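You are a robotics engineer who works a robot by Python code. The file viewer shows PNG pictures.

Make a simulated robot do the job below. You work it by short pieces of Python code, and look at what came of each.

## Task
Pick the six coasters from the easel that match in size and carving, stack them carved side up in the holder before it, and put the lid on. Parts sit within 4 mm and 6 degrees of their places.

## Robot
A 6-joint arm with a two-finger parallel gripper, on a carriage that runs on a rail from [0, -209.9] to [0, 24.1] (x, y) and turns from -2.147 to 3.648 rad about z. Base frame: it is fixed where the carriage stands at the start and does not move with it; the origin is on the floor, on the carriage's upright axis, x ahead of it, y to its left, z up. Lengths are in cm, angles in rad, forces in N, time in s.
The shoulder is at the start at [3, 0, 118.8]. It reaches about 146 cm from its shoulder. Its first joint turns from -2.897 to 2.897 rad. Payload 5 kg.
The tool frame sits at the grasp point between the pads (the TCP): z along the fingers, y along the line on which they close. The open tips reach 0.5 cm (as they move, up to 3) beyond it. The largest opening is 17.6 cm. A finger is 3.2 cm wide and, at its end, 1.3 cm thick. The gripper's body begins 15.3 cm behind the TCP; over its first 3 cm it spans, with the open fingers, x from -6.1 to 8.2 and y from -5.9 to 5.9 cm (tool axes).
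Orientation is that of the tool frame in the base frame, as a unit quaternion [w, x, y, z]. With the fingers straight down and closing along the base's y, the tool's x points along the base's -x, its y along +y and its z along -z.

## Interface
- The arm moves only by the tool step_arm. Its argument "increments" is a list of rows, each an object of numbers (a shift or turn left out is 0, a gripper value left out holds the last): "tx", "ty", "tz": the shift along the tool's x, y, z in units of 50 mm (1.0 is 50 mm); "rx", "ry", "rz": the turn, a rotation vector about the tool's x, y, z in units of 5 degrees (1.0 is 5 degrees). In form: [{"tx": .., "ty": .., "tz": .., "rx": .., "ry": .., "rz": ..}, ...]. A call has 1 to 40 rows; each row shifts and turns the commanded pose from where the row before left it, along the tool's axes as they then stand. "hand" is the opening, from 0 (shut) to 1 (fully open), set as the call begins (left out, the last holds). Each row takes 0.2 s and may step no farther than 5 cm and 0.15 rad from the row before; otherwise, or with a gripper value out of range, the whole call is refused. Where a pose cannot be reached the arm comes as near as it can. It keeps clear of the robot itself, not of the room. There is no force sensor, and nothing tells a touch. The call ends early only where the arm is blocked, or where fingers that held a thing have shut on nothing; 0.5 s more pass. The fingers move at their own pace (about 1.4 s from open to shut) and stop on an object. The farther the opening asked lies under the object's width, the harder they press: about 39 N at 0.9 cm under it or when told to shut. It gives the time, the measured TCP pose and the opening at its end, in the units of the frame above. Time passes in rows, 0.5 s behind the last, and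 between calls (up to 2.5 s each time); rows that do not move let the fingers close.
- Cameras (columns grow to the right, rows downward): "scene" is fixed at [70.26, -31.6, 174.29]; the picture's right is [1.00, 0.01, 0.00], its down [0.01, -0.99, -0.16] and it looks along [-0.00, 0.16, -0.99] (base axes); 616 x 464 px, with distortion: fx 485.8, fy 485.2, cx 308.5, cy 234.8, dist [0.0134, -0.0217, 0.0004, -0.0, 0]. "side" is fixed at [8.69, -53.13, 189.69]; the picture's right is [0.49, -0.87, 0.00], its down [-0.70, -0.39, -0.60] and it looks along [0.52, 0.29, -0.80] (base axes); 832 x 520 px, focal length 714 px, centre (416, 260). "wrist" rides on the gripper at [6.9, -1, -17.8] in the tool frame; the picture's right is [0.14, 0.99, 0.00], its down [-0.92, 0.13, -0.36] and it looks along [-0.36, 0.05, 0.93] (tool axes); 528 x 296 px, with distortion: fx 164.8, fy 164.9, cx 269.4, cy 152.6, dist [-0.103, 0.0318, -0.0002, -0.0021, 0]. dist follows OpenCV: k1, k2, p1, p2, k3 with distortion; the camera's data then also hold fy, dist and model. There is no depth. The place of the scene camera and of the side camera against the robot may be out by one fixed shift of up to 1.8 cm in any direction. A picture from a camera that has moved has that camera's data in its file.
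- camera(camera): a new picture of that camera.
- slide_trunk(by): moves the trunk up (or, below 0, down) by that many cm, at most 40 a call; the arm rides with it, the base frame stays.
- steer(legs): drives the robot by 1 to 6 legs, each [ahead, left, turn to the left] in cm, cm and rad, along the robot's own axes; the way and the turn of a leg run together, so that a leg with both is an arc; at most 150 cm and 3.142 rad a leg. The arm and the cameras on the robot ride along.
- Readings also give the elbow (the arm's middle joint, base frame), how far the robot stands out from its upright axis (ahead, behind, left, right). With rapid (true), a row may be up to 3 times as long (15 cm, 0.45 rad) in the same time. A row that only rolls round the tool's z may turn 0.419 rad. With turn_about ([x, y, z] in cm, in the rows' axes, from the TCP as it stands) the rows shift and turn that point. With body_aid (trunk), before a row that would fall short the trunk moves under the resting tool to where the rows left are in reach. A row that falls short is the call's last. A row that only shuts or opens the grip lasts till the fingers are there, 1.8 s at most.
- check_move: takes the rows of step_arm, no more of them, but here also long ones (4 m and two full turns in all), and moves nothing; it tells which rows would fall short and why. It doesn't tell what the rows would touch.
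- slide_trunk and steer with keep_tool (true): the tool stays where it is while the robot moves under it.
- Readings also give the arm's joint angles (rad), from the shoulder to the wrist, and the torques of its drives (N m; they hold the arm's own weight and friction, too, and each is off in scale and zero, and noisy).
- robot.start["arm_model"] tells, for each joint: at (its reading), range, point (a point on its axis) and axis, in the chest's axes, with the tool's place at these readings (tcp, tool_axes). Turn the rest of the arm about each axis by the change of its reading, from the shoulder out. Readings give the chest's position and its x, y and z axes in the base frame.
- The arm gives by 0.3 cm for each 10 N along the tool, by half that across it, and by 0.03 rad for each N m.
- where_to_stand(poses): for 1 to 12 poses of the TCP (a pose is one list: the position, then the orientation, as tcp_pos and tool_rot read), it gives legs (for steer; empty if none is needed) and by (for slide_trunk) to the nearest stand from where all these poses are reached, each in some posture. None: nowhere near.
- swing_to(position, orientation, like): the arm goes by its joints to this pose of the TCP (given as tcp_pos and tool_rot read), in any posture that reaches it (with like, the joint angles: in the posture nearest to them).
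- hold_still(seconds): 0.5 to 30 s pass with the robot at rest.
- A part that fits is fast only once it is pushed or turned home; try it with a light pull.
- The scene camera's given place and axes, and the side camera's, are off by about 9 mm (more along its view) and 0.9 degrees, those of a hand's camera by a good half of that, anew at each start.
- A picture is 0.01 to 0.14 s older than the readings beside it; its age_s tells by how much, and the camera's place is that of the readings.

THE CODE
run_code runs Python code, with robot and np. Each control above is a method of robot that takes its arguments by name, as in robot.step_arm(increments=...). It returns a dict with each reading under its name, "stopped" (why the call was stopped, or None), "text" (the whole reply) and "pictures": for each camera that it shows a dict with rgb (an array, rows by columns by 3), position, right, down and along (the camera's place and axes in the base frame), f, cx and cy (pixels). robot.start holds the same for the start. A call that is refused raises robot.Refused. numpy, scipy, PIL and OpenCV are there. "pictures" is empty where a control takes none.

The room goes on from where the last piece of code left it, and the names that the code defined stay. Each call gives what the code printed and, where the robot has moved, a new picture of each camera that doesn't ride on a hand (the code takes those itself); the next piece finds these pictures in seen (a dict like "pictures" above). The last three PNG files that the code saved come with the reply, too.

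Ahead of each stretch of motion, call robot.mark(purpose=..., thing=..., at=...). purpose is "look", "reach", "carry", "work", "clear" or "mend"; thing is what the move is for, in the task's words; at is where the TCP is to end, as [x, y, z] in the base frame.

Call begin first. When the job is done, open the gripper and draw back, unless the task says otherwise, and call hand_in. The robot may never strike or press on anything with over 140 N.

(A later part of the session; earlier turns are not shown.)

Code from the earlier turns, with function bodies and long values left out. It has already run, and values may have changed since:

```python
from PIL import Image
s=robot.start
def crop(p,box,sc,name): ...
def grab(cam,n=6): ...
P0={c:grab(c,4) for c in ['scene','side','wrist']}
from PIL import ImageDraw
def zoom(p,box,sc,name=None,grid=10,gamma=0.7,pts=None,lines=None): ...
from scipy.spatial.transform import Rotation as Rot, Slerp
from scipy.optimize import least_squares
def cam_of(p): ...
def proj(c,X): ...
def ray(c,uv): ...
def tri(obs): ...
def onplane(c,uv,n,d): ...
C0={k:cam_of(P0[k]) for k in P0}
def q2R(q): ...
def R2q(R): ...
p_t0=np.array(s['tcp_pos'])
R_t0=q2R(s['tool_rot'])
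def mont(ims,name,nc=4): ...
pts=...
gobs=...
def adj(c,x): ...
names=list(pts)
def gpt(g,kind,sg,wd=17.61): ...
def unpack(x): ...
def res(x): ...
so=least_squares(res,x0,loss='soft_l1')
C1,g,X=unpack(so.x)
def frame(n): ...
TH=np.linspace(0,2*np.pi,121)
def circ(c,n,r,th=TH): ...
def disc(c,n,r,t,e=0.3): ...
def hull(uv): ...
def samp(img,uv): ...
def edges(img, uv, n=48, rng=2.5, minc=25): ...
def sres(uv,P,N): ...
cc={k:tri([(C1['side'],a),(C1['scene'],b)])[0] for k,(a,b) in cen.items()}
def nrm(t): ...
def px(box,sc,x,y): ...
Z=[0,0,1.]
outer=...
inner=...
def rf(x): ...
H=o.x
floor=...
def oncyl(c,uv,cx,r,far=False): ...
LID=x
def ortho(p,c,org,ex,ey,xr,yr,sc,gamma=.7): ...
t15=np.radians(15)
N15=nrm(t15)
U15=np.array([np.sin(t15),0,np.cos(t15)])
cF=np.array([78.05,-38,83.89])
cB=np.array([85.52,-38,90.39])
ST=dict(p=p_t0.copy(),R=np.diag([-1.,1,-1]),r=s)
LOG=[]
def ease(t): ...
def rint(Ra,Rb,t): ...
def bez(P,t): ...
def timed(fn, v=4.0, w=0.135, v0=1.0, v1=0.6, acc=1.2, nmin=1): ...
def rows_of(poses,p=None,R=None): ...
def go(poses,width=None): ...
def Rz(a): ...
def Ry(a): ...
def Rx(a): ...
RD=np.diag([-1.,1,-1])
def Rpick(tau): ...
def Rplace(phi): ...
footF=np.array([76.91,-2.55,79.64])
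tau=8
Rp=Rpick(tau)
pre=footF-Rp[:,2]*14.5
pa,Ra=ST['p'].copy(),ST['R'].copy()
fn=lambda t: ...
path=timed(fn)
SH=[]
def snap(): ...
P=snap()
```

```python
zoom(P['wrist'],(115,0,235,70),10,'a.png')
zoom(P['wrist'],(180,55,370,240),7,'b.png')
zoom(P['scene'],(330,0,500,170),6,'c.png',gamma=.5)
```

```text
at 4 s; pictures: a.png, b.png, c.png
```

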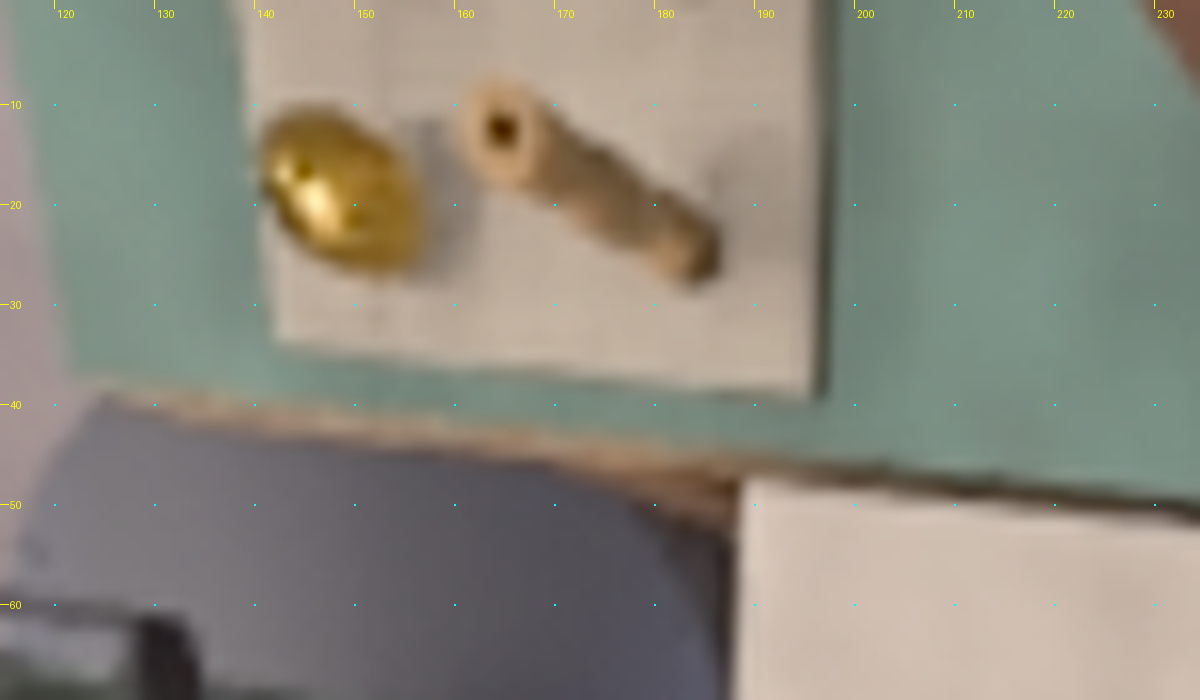

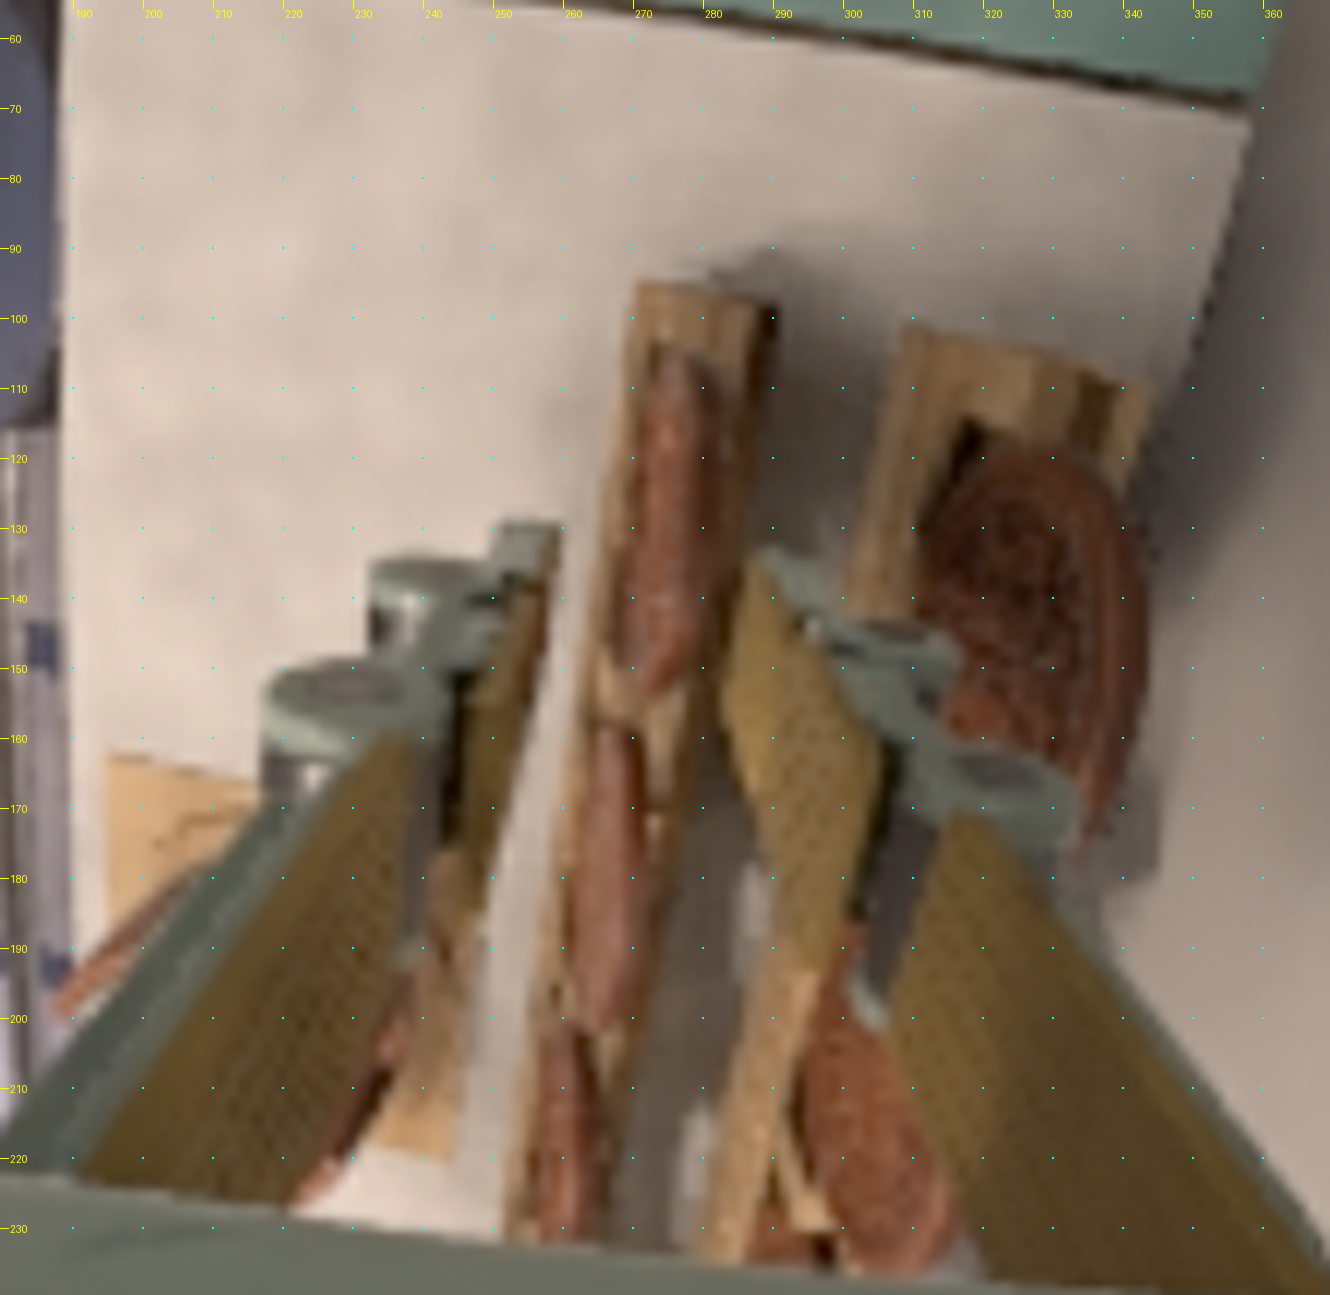

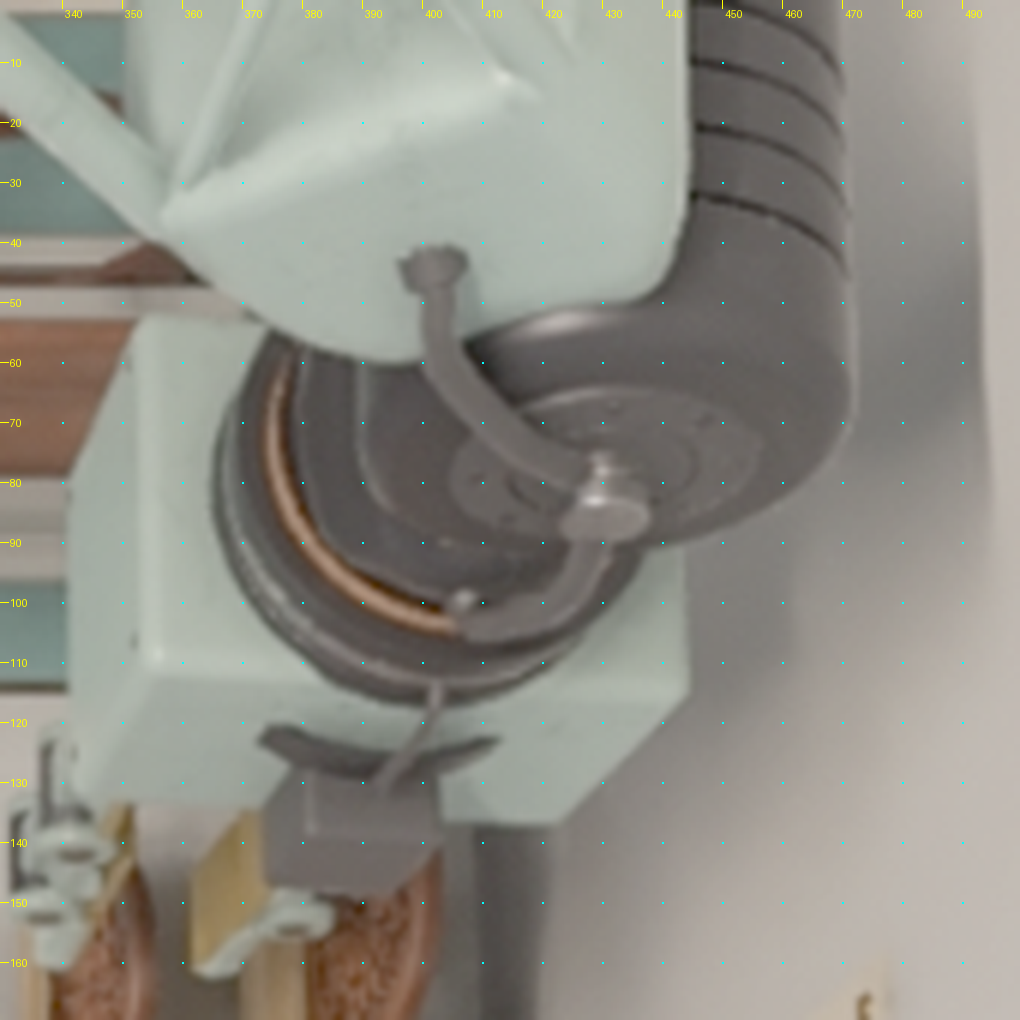

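```python
P0.update(p=np.array([82.40,2.63,112.73]),R=RD.copy(),pm=p_t0,Rm=R_t0,w=17.61)
SN={'s':P0,0:SH[0]}
WOBS=[('s',k,o['wrist']) for k,o in pts.items() if 'wrist' in o and k not in('f_botR','knob')]
WOBS+=[(0,'sp4',(164.8,12.4)),(0,'pl_FR',(142,33.7)),(0,'pl_BR',(195.6,38.8)),(0,'tFL',(188.5,47.3)),(0,'tBL',(358.5,71)),(0,'boardFL',(194.5,162.3)),(0,'boardBR',(244,220.5))]
# gripper features: snap, cam, kind, sign x, sign y, pixel
GOBS=[('s',c,k[0],-1 if k=='t-' else 1,sg,uv) for c,k,sg,uv in gobs]
GOBS+=[('s','scene','sl',1,-1,(392.6,32.3)),('s','scene','sl',-1,-1,(454.7,32.3)),('s','side','sl',1,-1,(346.8,20)),
(0,'side','su',1,-1,(320.1,94.3)),(0,'side','su',-1,-1,(355.3,107.6)),(0,'side','sl',1,-1,(320.8,126.6)),(0,'side','sl',-1,-1,(354.6,140)),
(0,'scene','su',1,-1,(350.8,60)),(0,'scene','su',-1,-1,(352,106.5)),(0,'scene','sl',1,-1,(341.2,82)),(0,'scene','sl',-1,-1,(341.8,125)),
(0,'side','u',-1,-1,(353.6,178.8)),(0,'side','l',-1,-1,(353.8,201.2)),(0,'side','u',-1,1,(376.9,155.8)),(0,'side','l',-1,1,(375.2,178.8)),
(0,'scene','u',-1,-1,(342,141.7)),(0,'scene','l',-1,-1,(336.7,152.4)),(0,'scene','l',-1,1,(378.6,154.3)),
(0,'wrist','u',1,-1,(230.5,152.3)),(0,'wrist','u',1,1,(322,165)),(0,'wrist','l',1,1,(307.3,144.7)),(0,'wrist','t',1,-1,(259.8,129.7)),(0,'wrist','t',1,1,(286,133.5)),(0,'wrist','t',-1,1,(282.3,154.5)),(0,'scene','t',-1,1,(361.4,161.2))]
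MT=np.array([6.87,-.97,-17.68]);MR=Rot.from_matrix([P_['R'].T@cam_of(P_['wrist'])['R'] for P_ in SN.values()]).mean().as_matrix()
def dz(wd,L=10.7,y0=3.7): return np.sqrt(L*L-(wd/2+1.8-y0)**2)-np.sqrt(L*L-(8.8+1.8-y0)**2)
def gp(g,kind,sx,sy,wd):
    a,b,zu,zl,wv,zt,k,bx,by,bl,bu=g;d=k*dz(wd)
    return np.array({'u':[sx*a,sy*(wd/2+b),zu+d],'l':[sx*a,sy*(wd/2+b),zl+d],'t':[sx*wv,sy*wd/2,zt+d],'sl':[sx*bx,sy*by,bl],'su':[sx*bx,sy*by,bu]}[kind])
def pose0(P_):
    cw=cam_of(P_['wrist']);R=Rot.from_matrix([P_['R'],P_['Rm'],cw['R']@MR.T]).mean().as_matrix()
    return (P_['p']+P_['pm']+cw['C']-R@MT)/3,R
def wcam(p,R,m=None):
    m=CAL['m'] if m is None else m
    d=dict(C0['wrist']);d['C']=p+R@(MT+m[:3]);d['R']=R@Rot.from_rotvec(m[3:]).as_matrix()@MR;return d
CAL={}
def BA(verbose=True):
    keys=list(SN);nm=[k for k in names if k not in('f_botL',)];base={k:pose0(SN[k]) for k in keys};n0=32+6*len(keys)
    def un(x):
        cs={k:adj(C0[k],x[6*i:6*i+6]) for i,k in enumerate(['scene','side'])}
        ps={k:(base[k][0]+x[32+6*i:35+6*i],Rot.from_rotvec(x[35+6*i:38+6*i]).as_matrix()@base[k][1]) for i,k in enumerate(keys)}
        return cs,x[12:18],x[21:32],ps,dict(zip(nm,x[n0:].reshape(-1,3)))
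    def rs(x,show=False):
        cs,m,g,ps,X=un(x);r=[];wc={k:wcam(*ps[k],m) for k in keys}
        def add(e,sg,tag):
            r.extend(e/sg)
            if show and abs(e).max()>2.2*sg: print('  big',tag,e)
        for k in nm:
            for c,uv in pts[k].items():
                if c!='wrist': add(proj(cs[c],X[k])-uv,.35,(k,c))
        for sn,k,uv in WOBS: add(proj(wc[sn],X[k])-uv,.5,(sn,k))
        for sn,c,kind,sx,sy,uv in GOBS:
            p,R=ps[sn];add(proj(wc[sn] if c=='wrist' else cs[c],p+R@gp(g,kind,sx,sy,SN[sn]['w']))-uv,.8 if c=='wrist' else (.25 if kind[0]=='s' else .5),(sn,c,kind,sx,sy))
        sh=x[18:21]
        r+=list((x[0:3]-sh)/.6)+list(x[3:6]/.01)+list((x[6:9]-sh)/.6)+list(x[9:12]/.01)+list(x[12:15]/.35)+list(x[15:18]/.006)+list(sh/.8)
        r+=[(g[5]-.5)/.05,(g[6]-1)/.03]
        for i in range(len(keys)): r+=list(x[32+6*i:35+6*i]/.05)+list(x[35+6*i:38+6*i]/.002)
        for grp in [['boardFL','boardFR','boardBR','boardBL'],['tFL','tFR','tBR','tBL'],['sp1','sp2','sp3','sp4'],['pl_FR','pl_BR','pl_FL'],['pin1','pin2']]:
            z=np.array([X[k][2] for k in grp]); r+=list((z-z.mean())/.03)
        return np.array(r)
    x0=np.r_[so.x[:12],np.zeros(9),1.72,1.8,-8.9,-3.9,1.57,.5,1,3.1,5.9,-16.2,-23,np.zeros(6*len(keys)),np.array([X[k] for k in nm]).ravel()]
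    o=least_squares(rs,x0,loss='soft_l1');cs,m,g,ps,Xn=un(o.x);rs(o.x,True)
    sd=np.sqrt(np.diag(np.linalg.inv(o.jac.T@o.jac)))
    CAL.update(cs=cs,m=m,g=g,ps=ps,X=Xn)
    if verbose:
        print(o.x[:18].reshape(3,6),g,'cost',o.cost,len(o.fun))
        for i,k in enumerate(nm):
            if k[0] in 'btk' or k[:3]=='pin': print(k,Xn[k],sd[n0+3*i:n0+3*i+3])
        for k in keys: print(k,'pose-cmd',ps[k][0]-SN[k]['p'],Rot.from_matrix(ps[k][1]@SN[k]['R'].T).as_rotvec())
BA()
def refit():
    global H,LID,EZ,FLOOR
    C=CAL['cs']
    def rf(x):
        r=[]
        for c in outer:
            r+=list(np.linalg.norm(onplane(C[c],np.array(outer[c]),Z,x[2])[:,:2]-x[:2],axis=1)-x[3])+list(np.linalg.norm(onplane(C[c],np.array(inner[c]),Z,x[2])[:,:2]-x[:2],axis=1)-x[4])
        return r
    H=least_squares(rf,H).x
    FLOOR=least_squares(lambda x:np.concatenate([np.linalg.norm(onplane(C[c],np.array(floor[c]),Z,x[0])[:,:2]-H[:2],axis=1)-x[1] for c in floor]),[79,4.5]).x
    if 'EL' not in CAL:
        CAL['EL']={c:edges(P0[c]['rgb'],proj(C1[c],disc(LID[:3],Z,LID[3],.3,.15))) for c in C}
        CAL['EC']={(k,c):edges(P0[c]['rgb'],proj(C1[c],disc([85.52 if k[0]=='B' else 78.05,-2.52-10.14*(int(k[1])-1),90.39 if k[0]=='B' else 83.89],N15,4.39,.87)),rng=1.2) for k in cc if k!='F4' for c in C}
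    LID=least_squares(lambda x:np.concatenate([sres(proj(C[c],disc(x[:3],Z,x[3],.3,.15)),*CAL['EL'][c]) for c in C]),LID,loss='cauchy',f_scale=.3).x
    def ctr(x,k):
        i=int(k[1])-3; return np.array([x[0 if k[0]=='B' else 2]+x[9]*i,x[4]-x[5]*i,x[1 if k[0]=='B' else 3]])
    o=least_squares(lambda x:np.concatenate([sres(proj(C[c],disc(ctr(x,k),nrm(x[6]),x[7],x[8])),*E) for (k,c),E in CAL['EC'].items()]),[85.52,90.39,78.05,83.89,-22.8,10.14,.26,4.39,.87,0],loss='cauchy',f_scale=.25)
    EZ={k:ctr(o.x,k) for k in cc}
    print('holder',H,'floor',FLOOR,'lid',LID,'\neasel',o.x,np.median(abs(o.fun)))
refit()
wc=wcam(*CAL['ps'][0])
zoom(P['wrist'],(230,85,360,240),8,'a.png',grid=0,lines=[hull(proj(wc,disc(EZ[k],N15,4.39,.87))) for k in ('F1','F2','B1','B2')])
```

```text
Traceback (most recent call last):
  File "code15", line 59, in <module>
    BA()
    ~~^^
  File "code15", line 51, in BA
    o=least_squares(rs,x0,loss='soft_l1');cs,m,g,ps,Xn=un(o.x);rs(o.x,True)
  File "code15", line 40, in rs
    for sn,k,uv in WOBS: add(proj(wc[sn],X[k])-uv,.5,(sn,k))
                                         ~^^^
KeyError: 'f_botL'
at 4 s; pictures: none, as the robot has not moved
```

```python
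WOBS=[o for o in WOBS if o[1]!='f_botL']
BA()
def refit():
    global H,LID,EZ,FLOOR
    C=CAL['cs']
    def rf(x):
        r=[]
        for c in outer:
            r+=list(np.linalg.norm(onplane(C[c],np.array(outer[c]),Z,x[2])[:,:2]-x[:2],axis=1)-x[3])+list(np.linalg.norm(onplane(C[c],np.array(inner[c]),Z,x[2])[:,:2]-x[:2],axis=1)-x[4])
        return r
    H=least_squares(rf,H).x
    FLOOR=least_squares(lambda x:np.concatenate([np.linalg.norm(onplane(C[c],np.array(floor[c]),Z,x[0])[:,:2]-H[:2],axis=1)-x[1] for c in floor]),[79,4.5]).x
    if 'EL' not in CAL:
        CAL['EL']={c:edges(P0[c]['rgb'],proj(C1[c],disc(LID[:3],Z,LID[3],.3,.15))) for c in C}
        CAL['EC']={(k,c):edges(P0[c]['rgb'],proj(C1[c],disc([85.52 if k[0]=='B' else 78.05,-2.52-10.14*(int(k[1])-1),90.39 if k[0]=='B' else 83.89],N15,4.39,.87)),rng=1.2) for k in cc if k!='F4' for c in C}
    LID=least_squares(lambda x:np.concatenate([sres(proj(C[c],disc(x[:3],Z,x[3],.3,.15)),*CAL['EL'][c]) for c in C]),LID,loss='cauchy',f_scale=.3).x
    def ctr(x,k):
        i=int(k[1])-3; return np.array([x[0 if k[0]=='B' else 2]+x[9]*i,x[4]-x[5]*i,x[1 if k[0]=='B' else 3]])
    o=least_squares(lambda x:np.concatenate([sres(proj(C[c],disc(ctr(x,k),nrm(x[6]),x[7],x[8])),*E) for (k,c),E in CAL['EC'].items()]),[85.52,90.39,78.05,83.89,-22.8,10.14,.26,4.39,.87,0],loss='cauchy',f_scale=.25)
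    EZ={k:ctr(o.x,k) for k in cc}
    print('holder',H,'floor',FLOOR,'lid',LID,'\neasel',o.x,np.median(abs(o.fun)))
refit()
wc=wcam(*CAL['ps'][0])
zoom(P['wrist'],(230,85,360,240),8,'a.png',grid=0,lines=[hull(proj(wc,disc(EZ[k],N15,4.39,.87))) for k in ('F1','F2','B1','B2')])
```

```text
big ('s', 'wrist', 'l', 1, -1) [-1.812 -0.129]
  big ('s', 'scene', 'u', 1, -1) [-0.076 -1.98 ]
[[ 0.678  0.418 -0.545  0.002  0.002 -0.008]
 [ 0.026  0.972 -1.728 -0.005 -0.008 -0.008]
 [-0.098 -0.406 -0.64  -0.     0.001 -0.005]] [  1.732   1.871  -8.917  -3.888   1.568   0.504   0.97    3.102   5.887 -16.414 -22.312] cost 31.16168695690392 246
boardFL [ 59.073 -15.424  77.939] [0.113 0.1   0.181]
boardFR [ 59.144 -30.372  77.94 ] [0.131 0.133 0.182]
boardBR [ 73.471 -30.403  77.939] [0.114 0.128 0.182]
boardBL [ 73.521 -15.36   77.937] [0.099 0.102 0.183]
knob [ 64.659 -44.902  81.269] [0.15  0.174 0.23 ]
tFL [57.543 10.107 77.626] [0.114 0.116 0.196]
tFR [ 57.375 -55.919  77.619] [0.178 0.212 0.198]
tBR [ 91.426 -55.966  77.621] [0.175 0.218 0.199]
tBL [91.397 10.158 77.618] [0.128 0.111 0.2  ]
pin1 [ 92.674 -11.927 111.868] [0.084 0.077 0.119]
pin2 [ 92.635 -33.905 111.873] [0.115 0.134 0.122]
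s pose-cmd [-0.036 -0.018  0.016] [-0. -0. -0.]
0 pose-cmd [-0.027 -0.005  0.   ] [-0.002  0.001  0.002]
holder [ 66.274 -22.937  84.892   5.434   4.657] floor [79.24   4.385] lid [ 64.642 -44.947  78.494   5.511] 
easel [ 85.574  90.129  78.052  83.569 -22.912  10.201   0.259   4.419   0.852  -0.017] 0.14151930015623293
at 4 s; pictures: a.png
```

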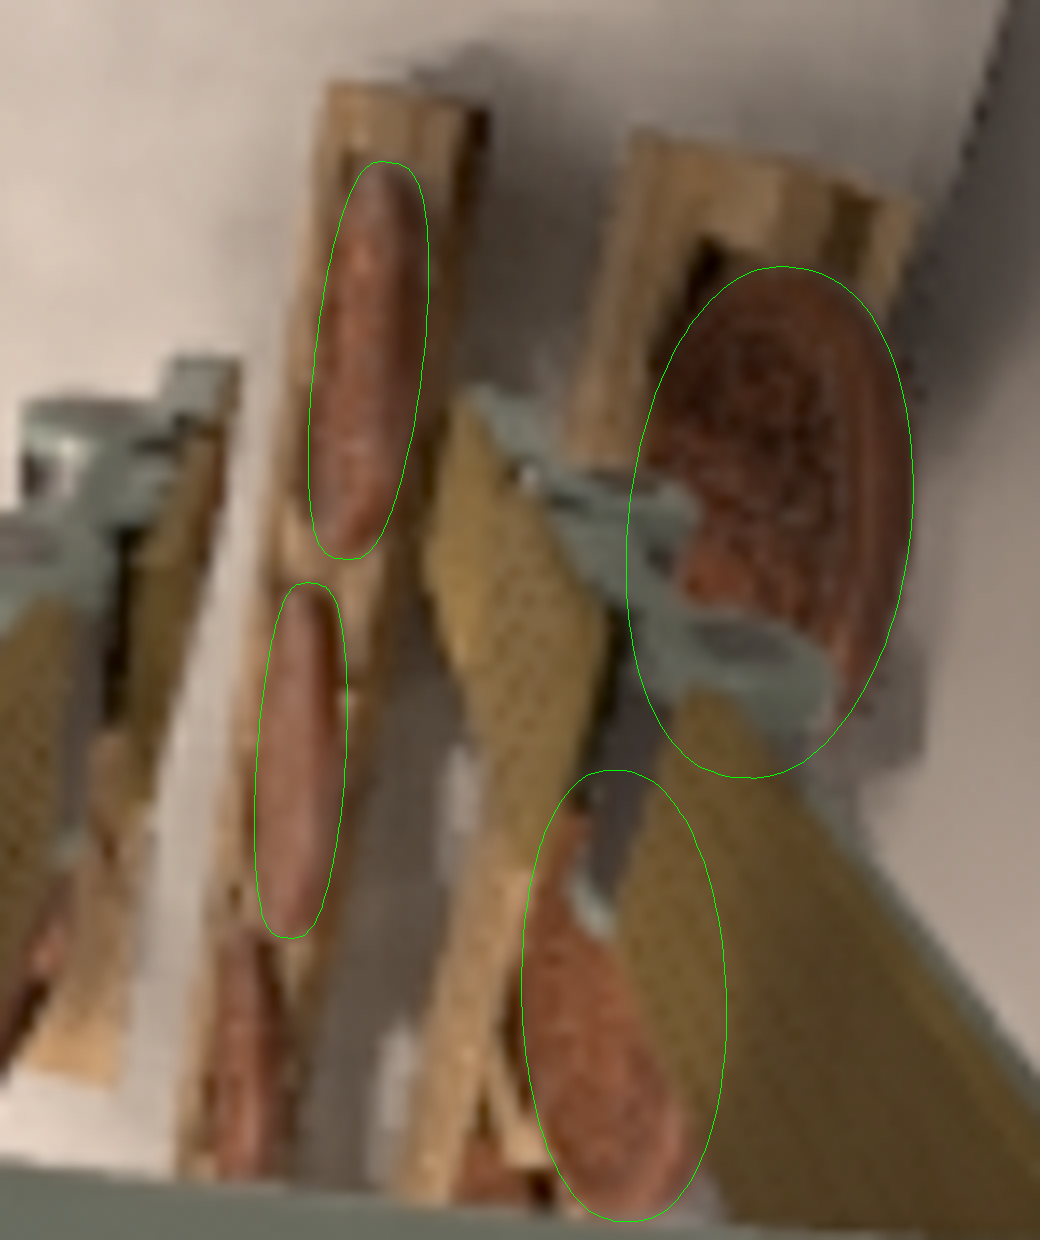

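```python
RC,TC,OV=4.4,0.87,1.6
def tipz(w): return 0.5+0.985*dz(w)
def grasp_pose(k,tau):
    R=Rpick(tau);foot=EZ[k]-RC*U15+[0,0,.35*np.sin(np.radians(15-tau))]
    return foot-R[:,2]*(2*RC-OV+tipz(.8)),R
pg,Rg=grasp_pose('F1',10);print(pg)
pa,Ra=ST['p'].copy(),ST['R'].copy()
robot.mark(purpose='reach',thing='first matching coaster (front row, left)',at=list(map(float,pg)))
r=go(timed(lambda t:(pa+(pg-pa)*t,rint(Ra,Rg,min(1,1.5*t)))))
r=go([(pg,Rg)],0.0)
P=snap()
wc=wcam(*pose0(P))
ct=np.array([0,0,tipz(.8)-OV+RC])
zoom(P['wrist'],(200,70,360,240),6,'a.png',grid=0,lines=[hull(proj(wc,disc(pg+Rg@ct,-Rg[:,1],4.4,.87)))])
zoom(P['side'],(310,170,410,270),9,'b.png',grid=0,lines=[hull(proj(CAL['cs']['side'],disc(pg+Rg@ct,-Rg[:,1],4.4,.87)))])
```

```text
[78.697 -2.511 89.276]
rows 4 stopped None t 5.0 tcp [78.68 -2.54 89.39] err [-0.017 -0.029  0.114] rot err [-0.001 -0.     0.004] width 3.54 
 q [0.03, 0.843, 0.0, 1.705, -0.009, 0.766, 1.545] tq [-4.19, -70.7, 1.39, -15.09, 0.58, 0.77, 0.26] chest [0.07, 0.0, 118.88]
rows 1 stopped None t 5.9 tcp [78.68 -2.53 89.37] err [-0.017 -0.019  0.094] rot err [-0.001 -0.     0.004] width 0.89 
 q [0.03, 0.843, 0.0, 1.705, -0.01, 0.766, 1.546] tq [-4.2, -70.69, 1.29, -14.53, 0.67, 0.69, 0.06] chest [0.08, 0.0, 118.88]
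snap 1 cam in cmd tool [  7.021  -0.961 -17.676] in meas [  7.012  -0.892 -17.599]
at 6 s; pictures: scene, side, a.png, b.png
```

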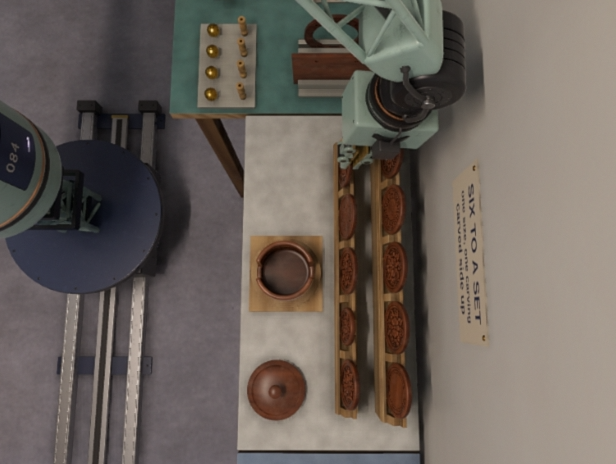

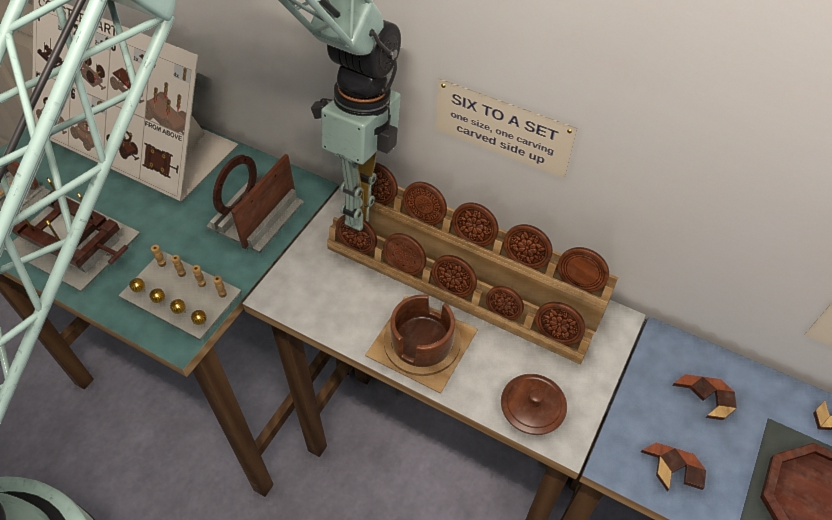

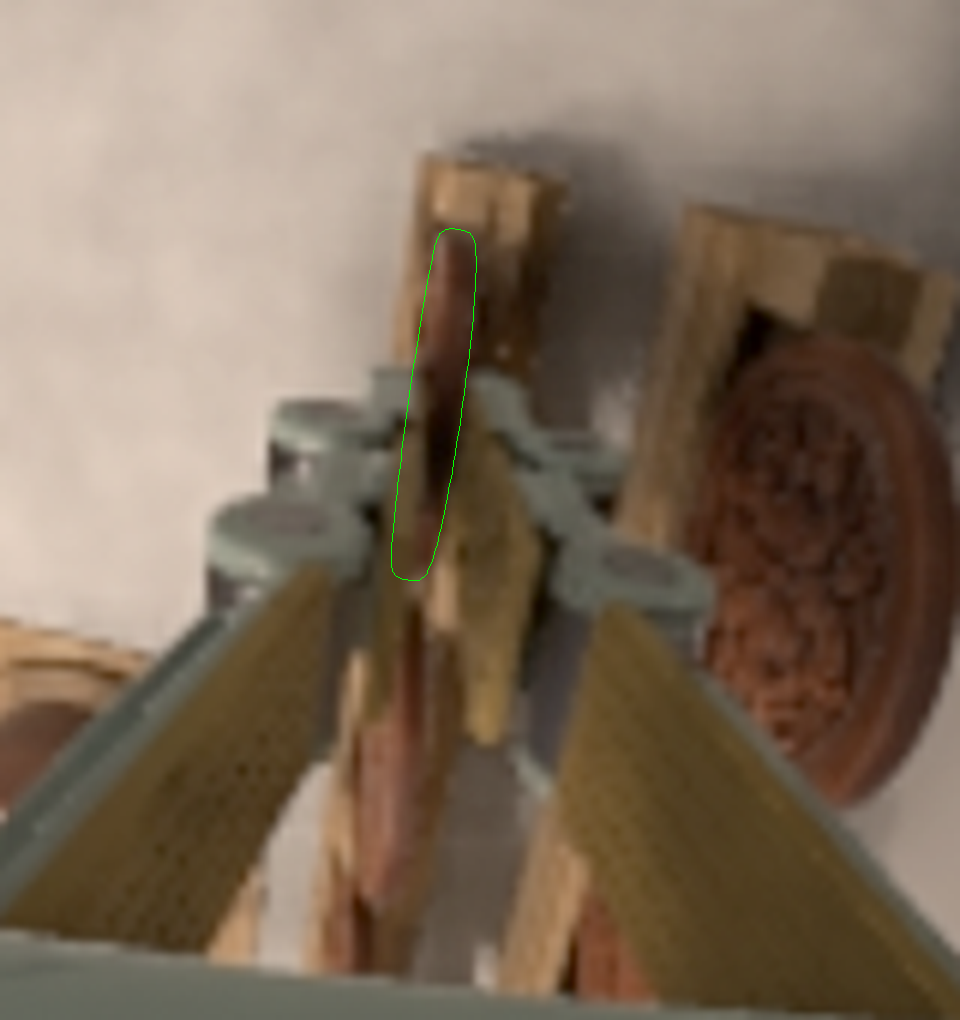

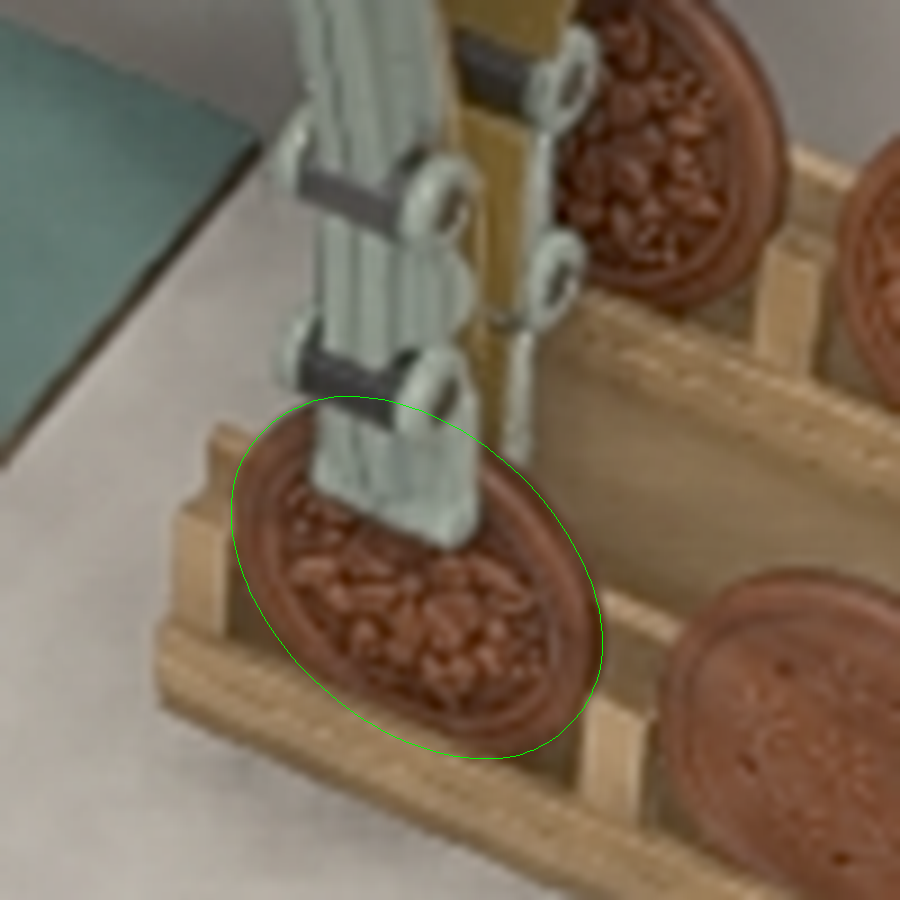

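```python
TC=0.9
def finger_pts(w,sg,hullm=True):
    ss=np.r_[np.linspace(0,4.1,22),np.linspace(4.5,10.4,10)]
    th=np.interp(ss,[0,4.1,9.4,10.4],[1.3,2.85,2.9,2.5]) if hullm else np.interp(ss,[0,3.2,3.6,4.1,9.4,10.4],[1.3,1.4,2.5,2.85,2.9,2.5])
    return np.array([[x,sg*(w/2+f*t),tipz(w)-s_] for s_,t in zip(ss,th) for x in np.linspace(-1.6,1.6,5) for f in (0,.25,.5,.75,1)])
BODY=np.array([[x,y,z] for x in np.linspace(-4,4,3) for y in np.linspace(-5.9,5.9,5) for z in (-15.3,-19,-23.5)]+[[x,y,z] for x in(-6.1,8.6) for y in(-3,2) for z in(-15.3,-21)]+[[5.2*np.cos(a),5.2*np.sin(a),z] for a in TH[::10] for z in(-27,-33.3,-36)])
def cyl_pts(c): return np.vstack([np.array(c)+np.stack([RC*np.cos(TH),0*TH+y,RC*np.sin(TH)],1) for y in(-TC/2,0,TC/2)])
def sd2(a,b): return np.minimum(np.maximum(a,b),0)+np.hypot(np.maximum(a,0),np.maximum(b,0))
RIN=4.63
def rimz(): return H[2]+.15
def floorz(): return FLOOR[0]-.1
def sd_holder(Xw):
    r=np.linalg.norm(Xw[:,:2]-H[:2],axis=1); return sd2(np.maximum(RIN-r,r-5.45),Xw[:,2]-rimz())
LEFT=set(EZ)-{'F1'}
def sd_all(Xw):
    o={'holder':sd_holder(Xw).min(),'wall':92.6-Xw[:,0].max()}
    o['coast']=min(sd2(np.hypot((Xw-EZ[k])@U15,(Xw-EZ[k])[:,1])-RC,abs((Xw-EZ[k])@N15)-TC/2).min() for k in LEFT)
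    e=[]
    for k in('F3','B3'):
        d=Xw-EZ[k];n,u=d@N15,d@U15;oy=abs(d[:,1])-26.2
        e+=[sd2(sd2(abs(n+.78)-.33,u-.65),oy),sd2(sd2(abs(n-1.25)-.6,u+3.4),oy),sd2(sd2(sd2(abs(n-.1)-.6,u+.4),abs((d[:,1]%10.2)-5.1)-.6),oy)]
    o['easel']=np.min(e);return o
def check(path,w,held=None,show=False,sub=3):
    pts_=np.vstack([finger_pts(w,1),finger_pts(w,-1),BODY]+([cyl_pts(held)] if held is not None else []))
    prev=(ST['p'],ST['R']);out=[]
    for p,R in path:
        ds=[sd_all(prev[0]+(p-prev[0])*t+pts_@rint(prev[1],R,t).T) for t in np.linspace(0,1,sub+1)[1:]]
        d={k:round(float(min(x[k] for x in ds)),2) for k in ds[0]};out.append(d);prev=(p,R)
        if show: print(p,d)
    print('min clearance',{k:min(d[k] for d in out) for k in out[0]})
def seat(theta,zs,ct,mg=0.03,gap=0.03):
    # tool pose with the coaster's low edge on the support and as far over as the wall lets it
    R=Rplace(theta);cp=cyl_pts([0,0,0])@R.T;cz=zs+gap-cp[:,2].min()
    for u in np.arange(3,-1,-.01):
        c=np.array([H[0],H[1]-u,cz])
        if sd_holder(c+cp).min()>=mg: break
    th=np.radians(theta);return c-R@ct,R,u+RC*np.cos(th)-TC/2*np.sin(th)
for lv in range(6):
    zs=floorz()+TC*lv;h=rimz()-zs
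    for theta in np.array([-6,-3,0,3])+[52,46,40,34,28,22][lv]:
        p,R,u0=seat(theta,zs,ct)
        print(lv,round(h,2),theta,'u0 %.2f need %.2f'%(u0,np.sqrt(8.8**2-h*h)-RIN),'finger clear',[round(float(sd_holder(p+finger_pts(w_,1,hm)@R.T).min()),2) for hm in(True,False) for w_ in(.9,1.9)])
```

```text
0 5.9 46 u0 3.37 need 1.90 finger clear [-0.38, -0.4, 0.1, -0.22]
0 5.9 49 u0 3.22 need 1.90 finger clear [-0.15, -0.4, 0.47, 0.05]
0 5.9 52 u0 3.05 need 1.90 finger clear [0.17, -0.19, 0.81, 0.35]
0 5.9 55 u0 2.89 need 1.90 finger clear [0.54, 0.1, 1.14, 0.67]
1 5.0 40 u0 3.65 need 2.61 finger clear [-0.39, -0.4, -0.02, -0.31]
1 5.0 43 u0 3.51 need 2.61 finger clear [-0.21, -0.39, 0.35, -0.06]
1 5.0 46 u0 3.37 need 2.61 finger clear [0.13, -0.22, 0.72, 0.24]
1 5.0 49 u0 3.22 need 2.61 finger clear [0.53, 0.05, 1.05, 0.57]
2 4.1 34 u0 3.89 need 3.16 finger clear [-0.41, -0.41, -0.09, -0.34]
2 4.1 37 u0 3.77 need 3.16 finger clear [-0.2, -0.38, 0.27, -0.1]
2 4.1 40 u0 3.65 need 3.16 finger clear [0.13, -0.24, 0.65, 0.17]
2 4.1 43 u0 3.51 need 3.16 finger clear [0.54, 0.06, 1.01, 0.52]
3 3.2 28 u0 4.08 need 3.57 finger clear [-0.38, -0.36, -0.1, -0.4]
3 3.2 31 u0 3.99 need 3.57 finger clear [-0.25, -0.34, 0.22, -0.18]
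3 3.2 34 u0 3.89 need 3.57 finger clear [0.16, -0.29, 0.62, 0.15]
3 3.2 37 u0 3.77 need 3.57 finger clear [0.56, 0.1, 0.99, 0.5]
4 2.3 22 u0 4.24 need 3.86 finger clear [-0.4, -0.38, -0.18, -0.38]
4 2.3 25 u0 4.17 need 3.86 finger clear [-0.27, -0.37, 0.21, -0.19]
4 2.3 28 u0 4.08 need 3.86 finger clear [0.14, -0.3, 0.6, 0.11]
4 2.3 31 u0 3.99 need 3.86 finger clear [0.58, 0.1, 0.99, 0.5]
5 1.4 16 u0 4.35 need 4.06 finger clear [-0.39, -0.39, -0.21, -0.36]
5 1.4 19 u0 4.30 need 4.06 finger clear [-0.32, -0.34, 0.18, -0.23]
5 1.4 22 u0 6.91 need 4.06 finger clear [0.21, -0.27, 0.22, -0.27]
5 1.4 25 u0 6.80 need 4.06 finger clear [0.79, 0.31, 0.82, 0.34]
at 6 s; pictures: none, as the robot has not moved
```

```python
def seat(theta,zs,ct,mg=0.03,gap=0.03):
    R=Rplace(theta);cp=cyl_pts([0,0,0])@R.T;cz=zs+gap-cp[:,2].min()
    for u in np.arange(-.1,2.5,.01):
        if sd_holder(np.array([H[0],H[1]-u-.01,cz])+cp).min()<mg: break
    c=np.array([H[0],H[1]-u,cz]);th=np.radians(theta);return c-R@ct,R,u+RC*np.cos(th)-TC/2*np.sin(th)
THETA=[54,48,42,36,30,24]
def preplace(lv,ct):
    zs=floorz()+TC*lv;p,R,u0=seat(THETA[lv],zs,ct);return p+[0,.4,rimz()-zs+.8],R
def carry_path(pe,Re,ct,lift=2.2,c1=(0,0,5),c2=(0,0,4),r0=0.1,r1=.95):
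    pa,Ra=ST['p'].copy(),ST['R'].copy();ca=pa+Ra@ct;up=-Ra[:,2];cb=ca+up*lift;ce=pe+Re@ct
    def fn(t):
        if t<.15: return pa+up*lift*t/.15,Ra
        t=(t-.15)/.85;a=np.clip((t-r0)/(r1-r0),0,1);R=rint(Ra,Re,.5*a+.5*ease(a));return bez([cb,cb+c1,ce+c2,ce],t)-R@ct,R
    return timed(fn)
pe,Re=preplace(0,ct)
path=carry_path(pe,Re,ct,c1=(-1,0,6),c2=(0,2,4))
check(path,.9,ct,True)
print(robot.check_move(increments=rows_of(path))['text'])
```

```text
[78.964 -2.511 90.795] {'holder': 14.01, 'wall': 2.26, 'coast': 1.41, 'easel': 0.02}
[78.468 -3.08  93.193] {'holder': 13.48, 'wall': 2.42, 'coast': 1.48, 'easel': 0.48}
[77.577 -4.23  94.527] {'holder': 12.15, 'wall': 2.72, 'coast': 1.53, 'easel': 1.42}
[76.657 -5.497 95.366] {'holder': 10.72, 'wall': 2.92, 'coast': 1.86, 'easel': 2.27}
[75.724 -6.784 95.944] {'holder': 9.26, 'wall': 3.34, 'coast': 2.58, 'easel': 3.48}
[74.77  -8.084 96.353] {'holder': 7.76, 'wall': 3.87, 'coast': 3.27, 'easel': 4.81}
[73.791 -9.396 96.634] {'holder': 6.23, 'wall': 4.76, 'coast': 3.98, 'easel': 5.95}
[ 72.788 -10.72   96.805] {'holder': 4.76, 'wall': 6.02, 'coast': 4.72, 'easel': 6.7}
[ 71.762 -12.06   96.877] {'holder': 3.54, 'wall': 7.55, 'coast': 5.53, 'easel': 7.0}
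[ 70.719 -13.417  96.851] {'holder': 2.78, 'wall': 9.19, 'coast': 6.4, 'easel': 7.44}
[ 69.664 -14.795  96.72 ] {'holder': 2.67, 'wall': 11.16, 'coast': 6.72, 'easel': 7.94}
[ 68.663 -16.123  96.48 ] {'holder': 2.85, 'wall': 13.41, 'coast': 7.02, 'easel': 8.51}
[ 67.826 -17.262  96.158] {'holder': 3.28, 'wall': 15.7, 'coast': 7.38, 'easel': 9.07}
[ 67.166 -18.2    95.774] {'holder': 3.28, 'wall': 17.3, 'coast': 7.7, 'easel': 9.35}
[ 66.687 -18.926  95.349] {'holder': 2.99, 'wall': 18.57, 'coast': 7.95, 'easel': 9.2}
[ 66.385 -19.437  94.914] {'holder': 2.61, 'wall': 19.55, 'coast': 8.11, 'easel': 8.98}
[ 66.274 -19.919  94.292] {'holder': 1.92, 'wall': 20.11, 'coast': 8.1, 'easel': 8.58}
min clearance {'holder': 1.92, 'wall': 2.26, 'coast': 1.41, 'easel': 0.02}
every row is in reach
at 6 s; pictures: scene, side
```

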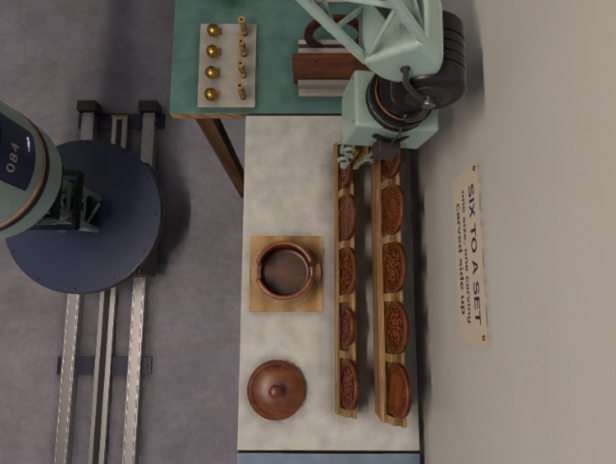

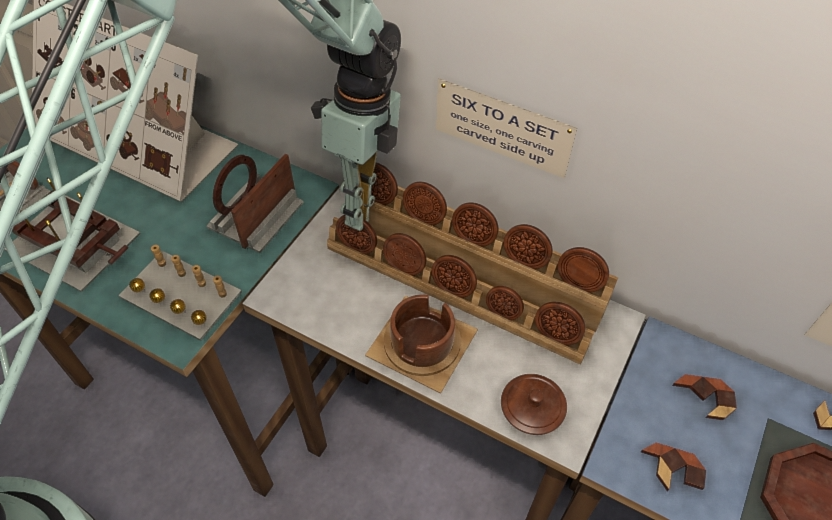

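```python
path=carry_path(pe,Re,ct,lift=3.2,c1=(-1,0,4.5),c2=(0,2,3))
check(path,.9,ct)
robot.mark(purpose='carry',thing='first coaster, into the holder',at=list(map(float,seat(THETA[0],floorz(),ct)[0])))
r=go(path)
P=snap()
def ctrbox(c,Xw,h):
    u=np.round(proj(c,Xw)).astype(int);return (int(u[0]-h),int(u[1]-h),int(u[0]+h),int(u[1]+h))
def feats(P,c):
    p,R=pose0(P);out=[]
    for kind in('u','l','sl','su'):
        for sx in(1,-1):
            for sy in(1,-1):
                Xw=p+R@gp(CAL['g'],kind,sx,sy,P['w']);n=R[:,1]*sy if kind[0]=='s' else R[:,0]*sx;v=CAL['cs'][c]['C']-Xw
                if n@v/np.linalg.norm(v)>.2: out.append((kind,sx,sy,proj(CAL['cs'][c],Xw)))
    return out
for c,nm,hh in(('side','a.png',95),('scene','b.png',95)):
    F=feats(P,c);print(c,F)
    zoom(P[c],ctrbox(CAL['cs'][c],ST['p']-5*ST['R'][:,2],hh),7,nm,pts=[f[3] for f in F],lines=[hull(proj(CAL['cs'][c],disc(ST['p']+ST['R']@ct,-ST['R'][:,1],4.42,.87)))])
zoom(P['wrist'],(0,0,528,296),3,'c.png',grid=0,pts=[proj(wcam(*pose0(P)),x) for x in CAL['X'].values()])
```

```text
min clearance {'holder': 1.92, 'wall': 2.26, 'coast': 1.41, 'easel': 0.02}
rows 17 stopped None t 9.7 tcp [ 66.33 -19.82  94.29] err [ 0.056  0.099 -0.002] rot err [-0.002 -0.006  0.002] width 0.89 
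 q [0.003, 0.709, 0.0, 2.15, -1.211, 0.679, 1.115] tq [-4.14, -58.74, 1.74, -10.23, 0.3, 2.0, 0.22] chest [0.07, 0.0, 118.88]
snap 2 cam in cmd tool [  7.064  -0.775 -17.704] in meas [  7.018  -0.903 -17.686]
side [('u', 1, 1, array([369.017, 260.882])), ('u', 1, -1, array([389.3 , 259.76])), ('l', 1, 1, array([386.004, 283.24 ])), ('l', 1, -1, array([406.342, 282.795])), ('sl', 1, -1, array([365.031, 215.865])), ('sl', -1, -1, array([387.093, 187.47 ])), ('su', 1, -1, array([341.653, 183.945])), ('su', -1, -1, array([365.088, 155.788]))]
scene [('sl', 1, -1, array([250.188, 191.563])), ('sl', -1, -1, array([296.86, 191.53])), ('su', 1, -1, array([246.043, 154.837])), ('su', -1, -1, array([295.913, 154.789]))]
at 10 s; pictures: scene, side, a.png, b.png, c.png
```

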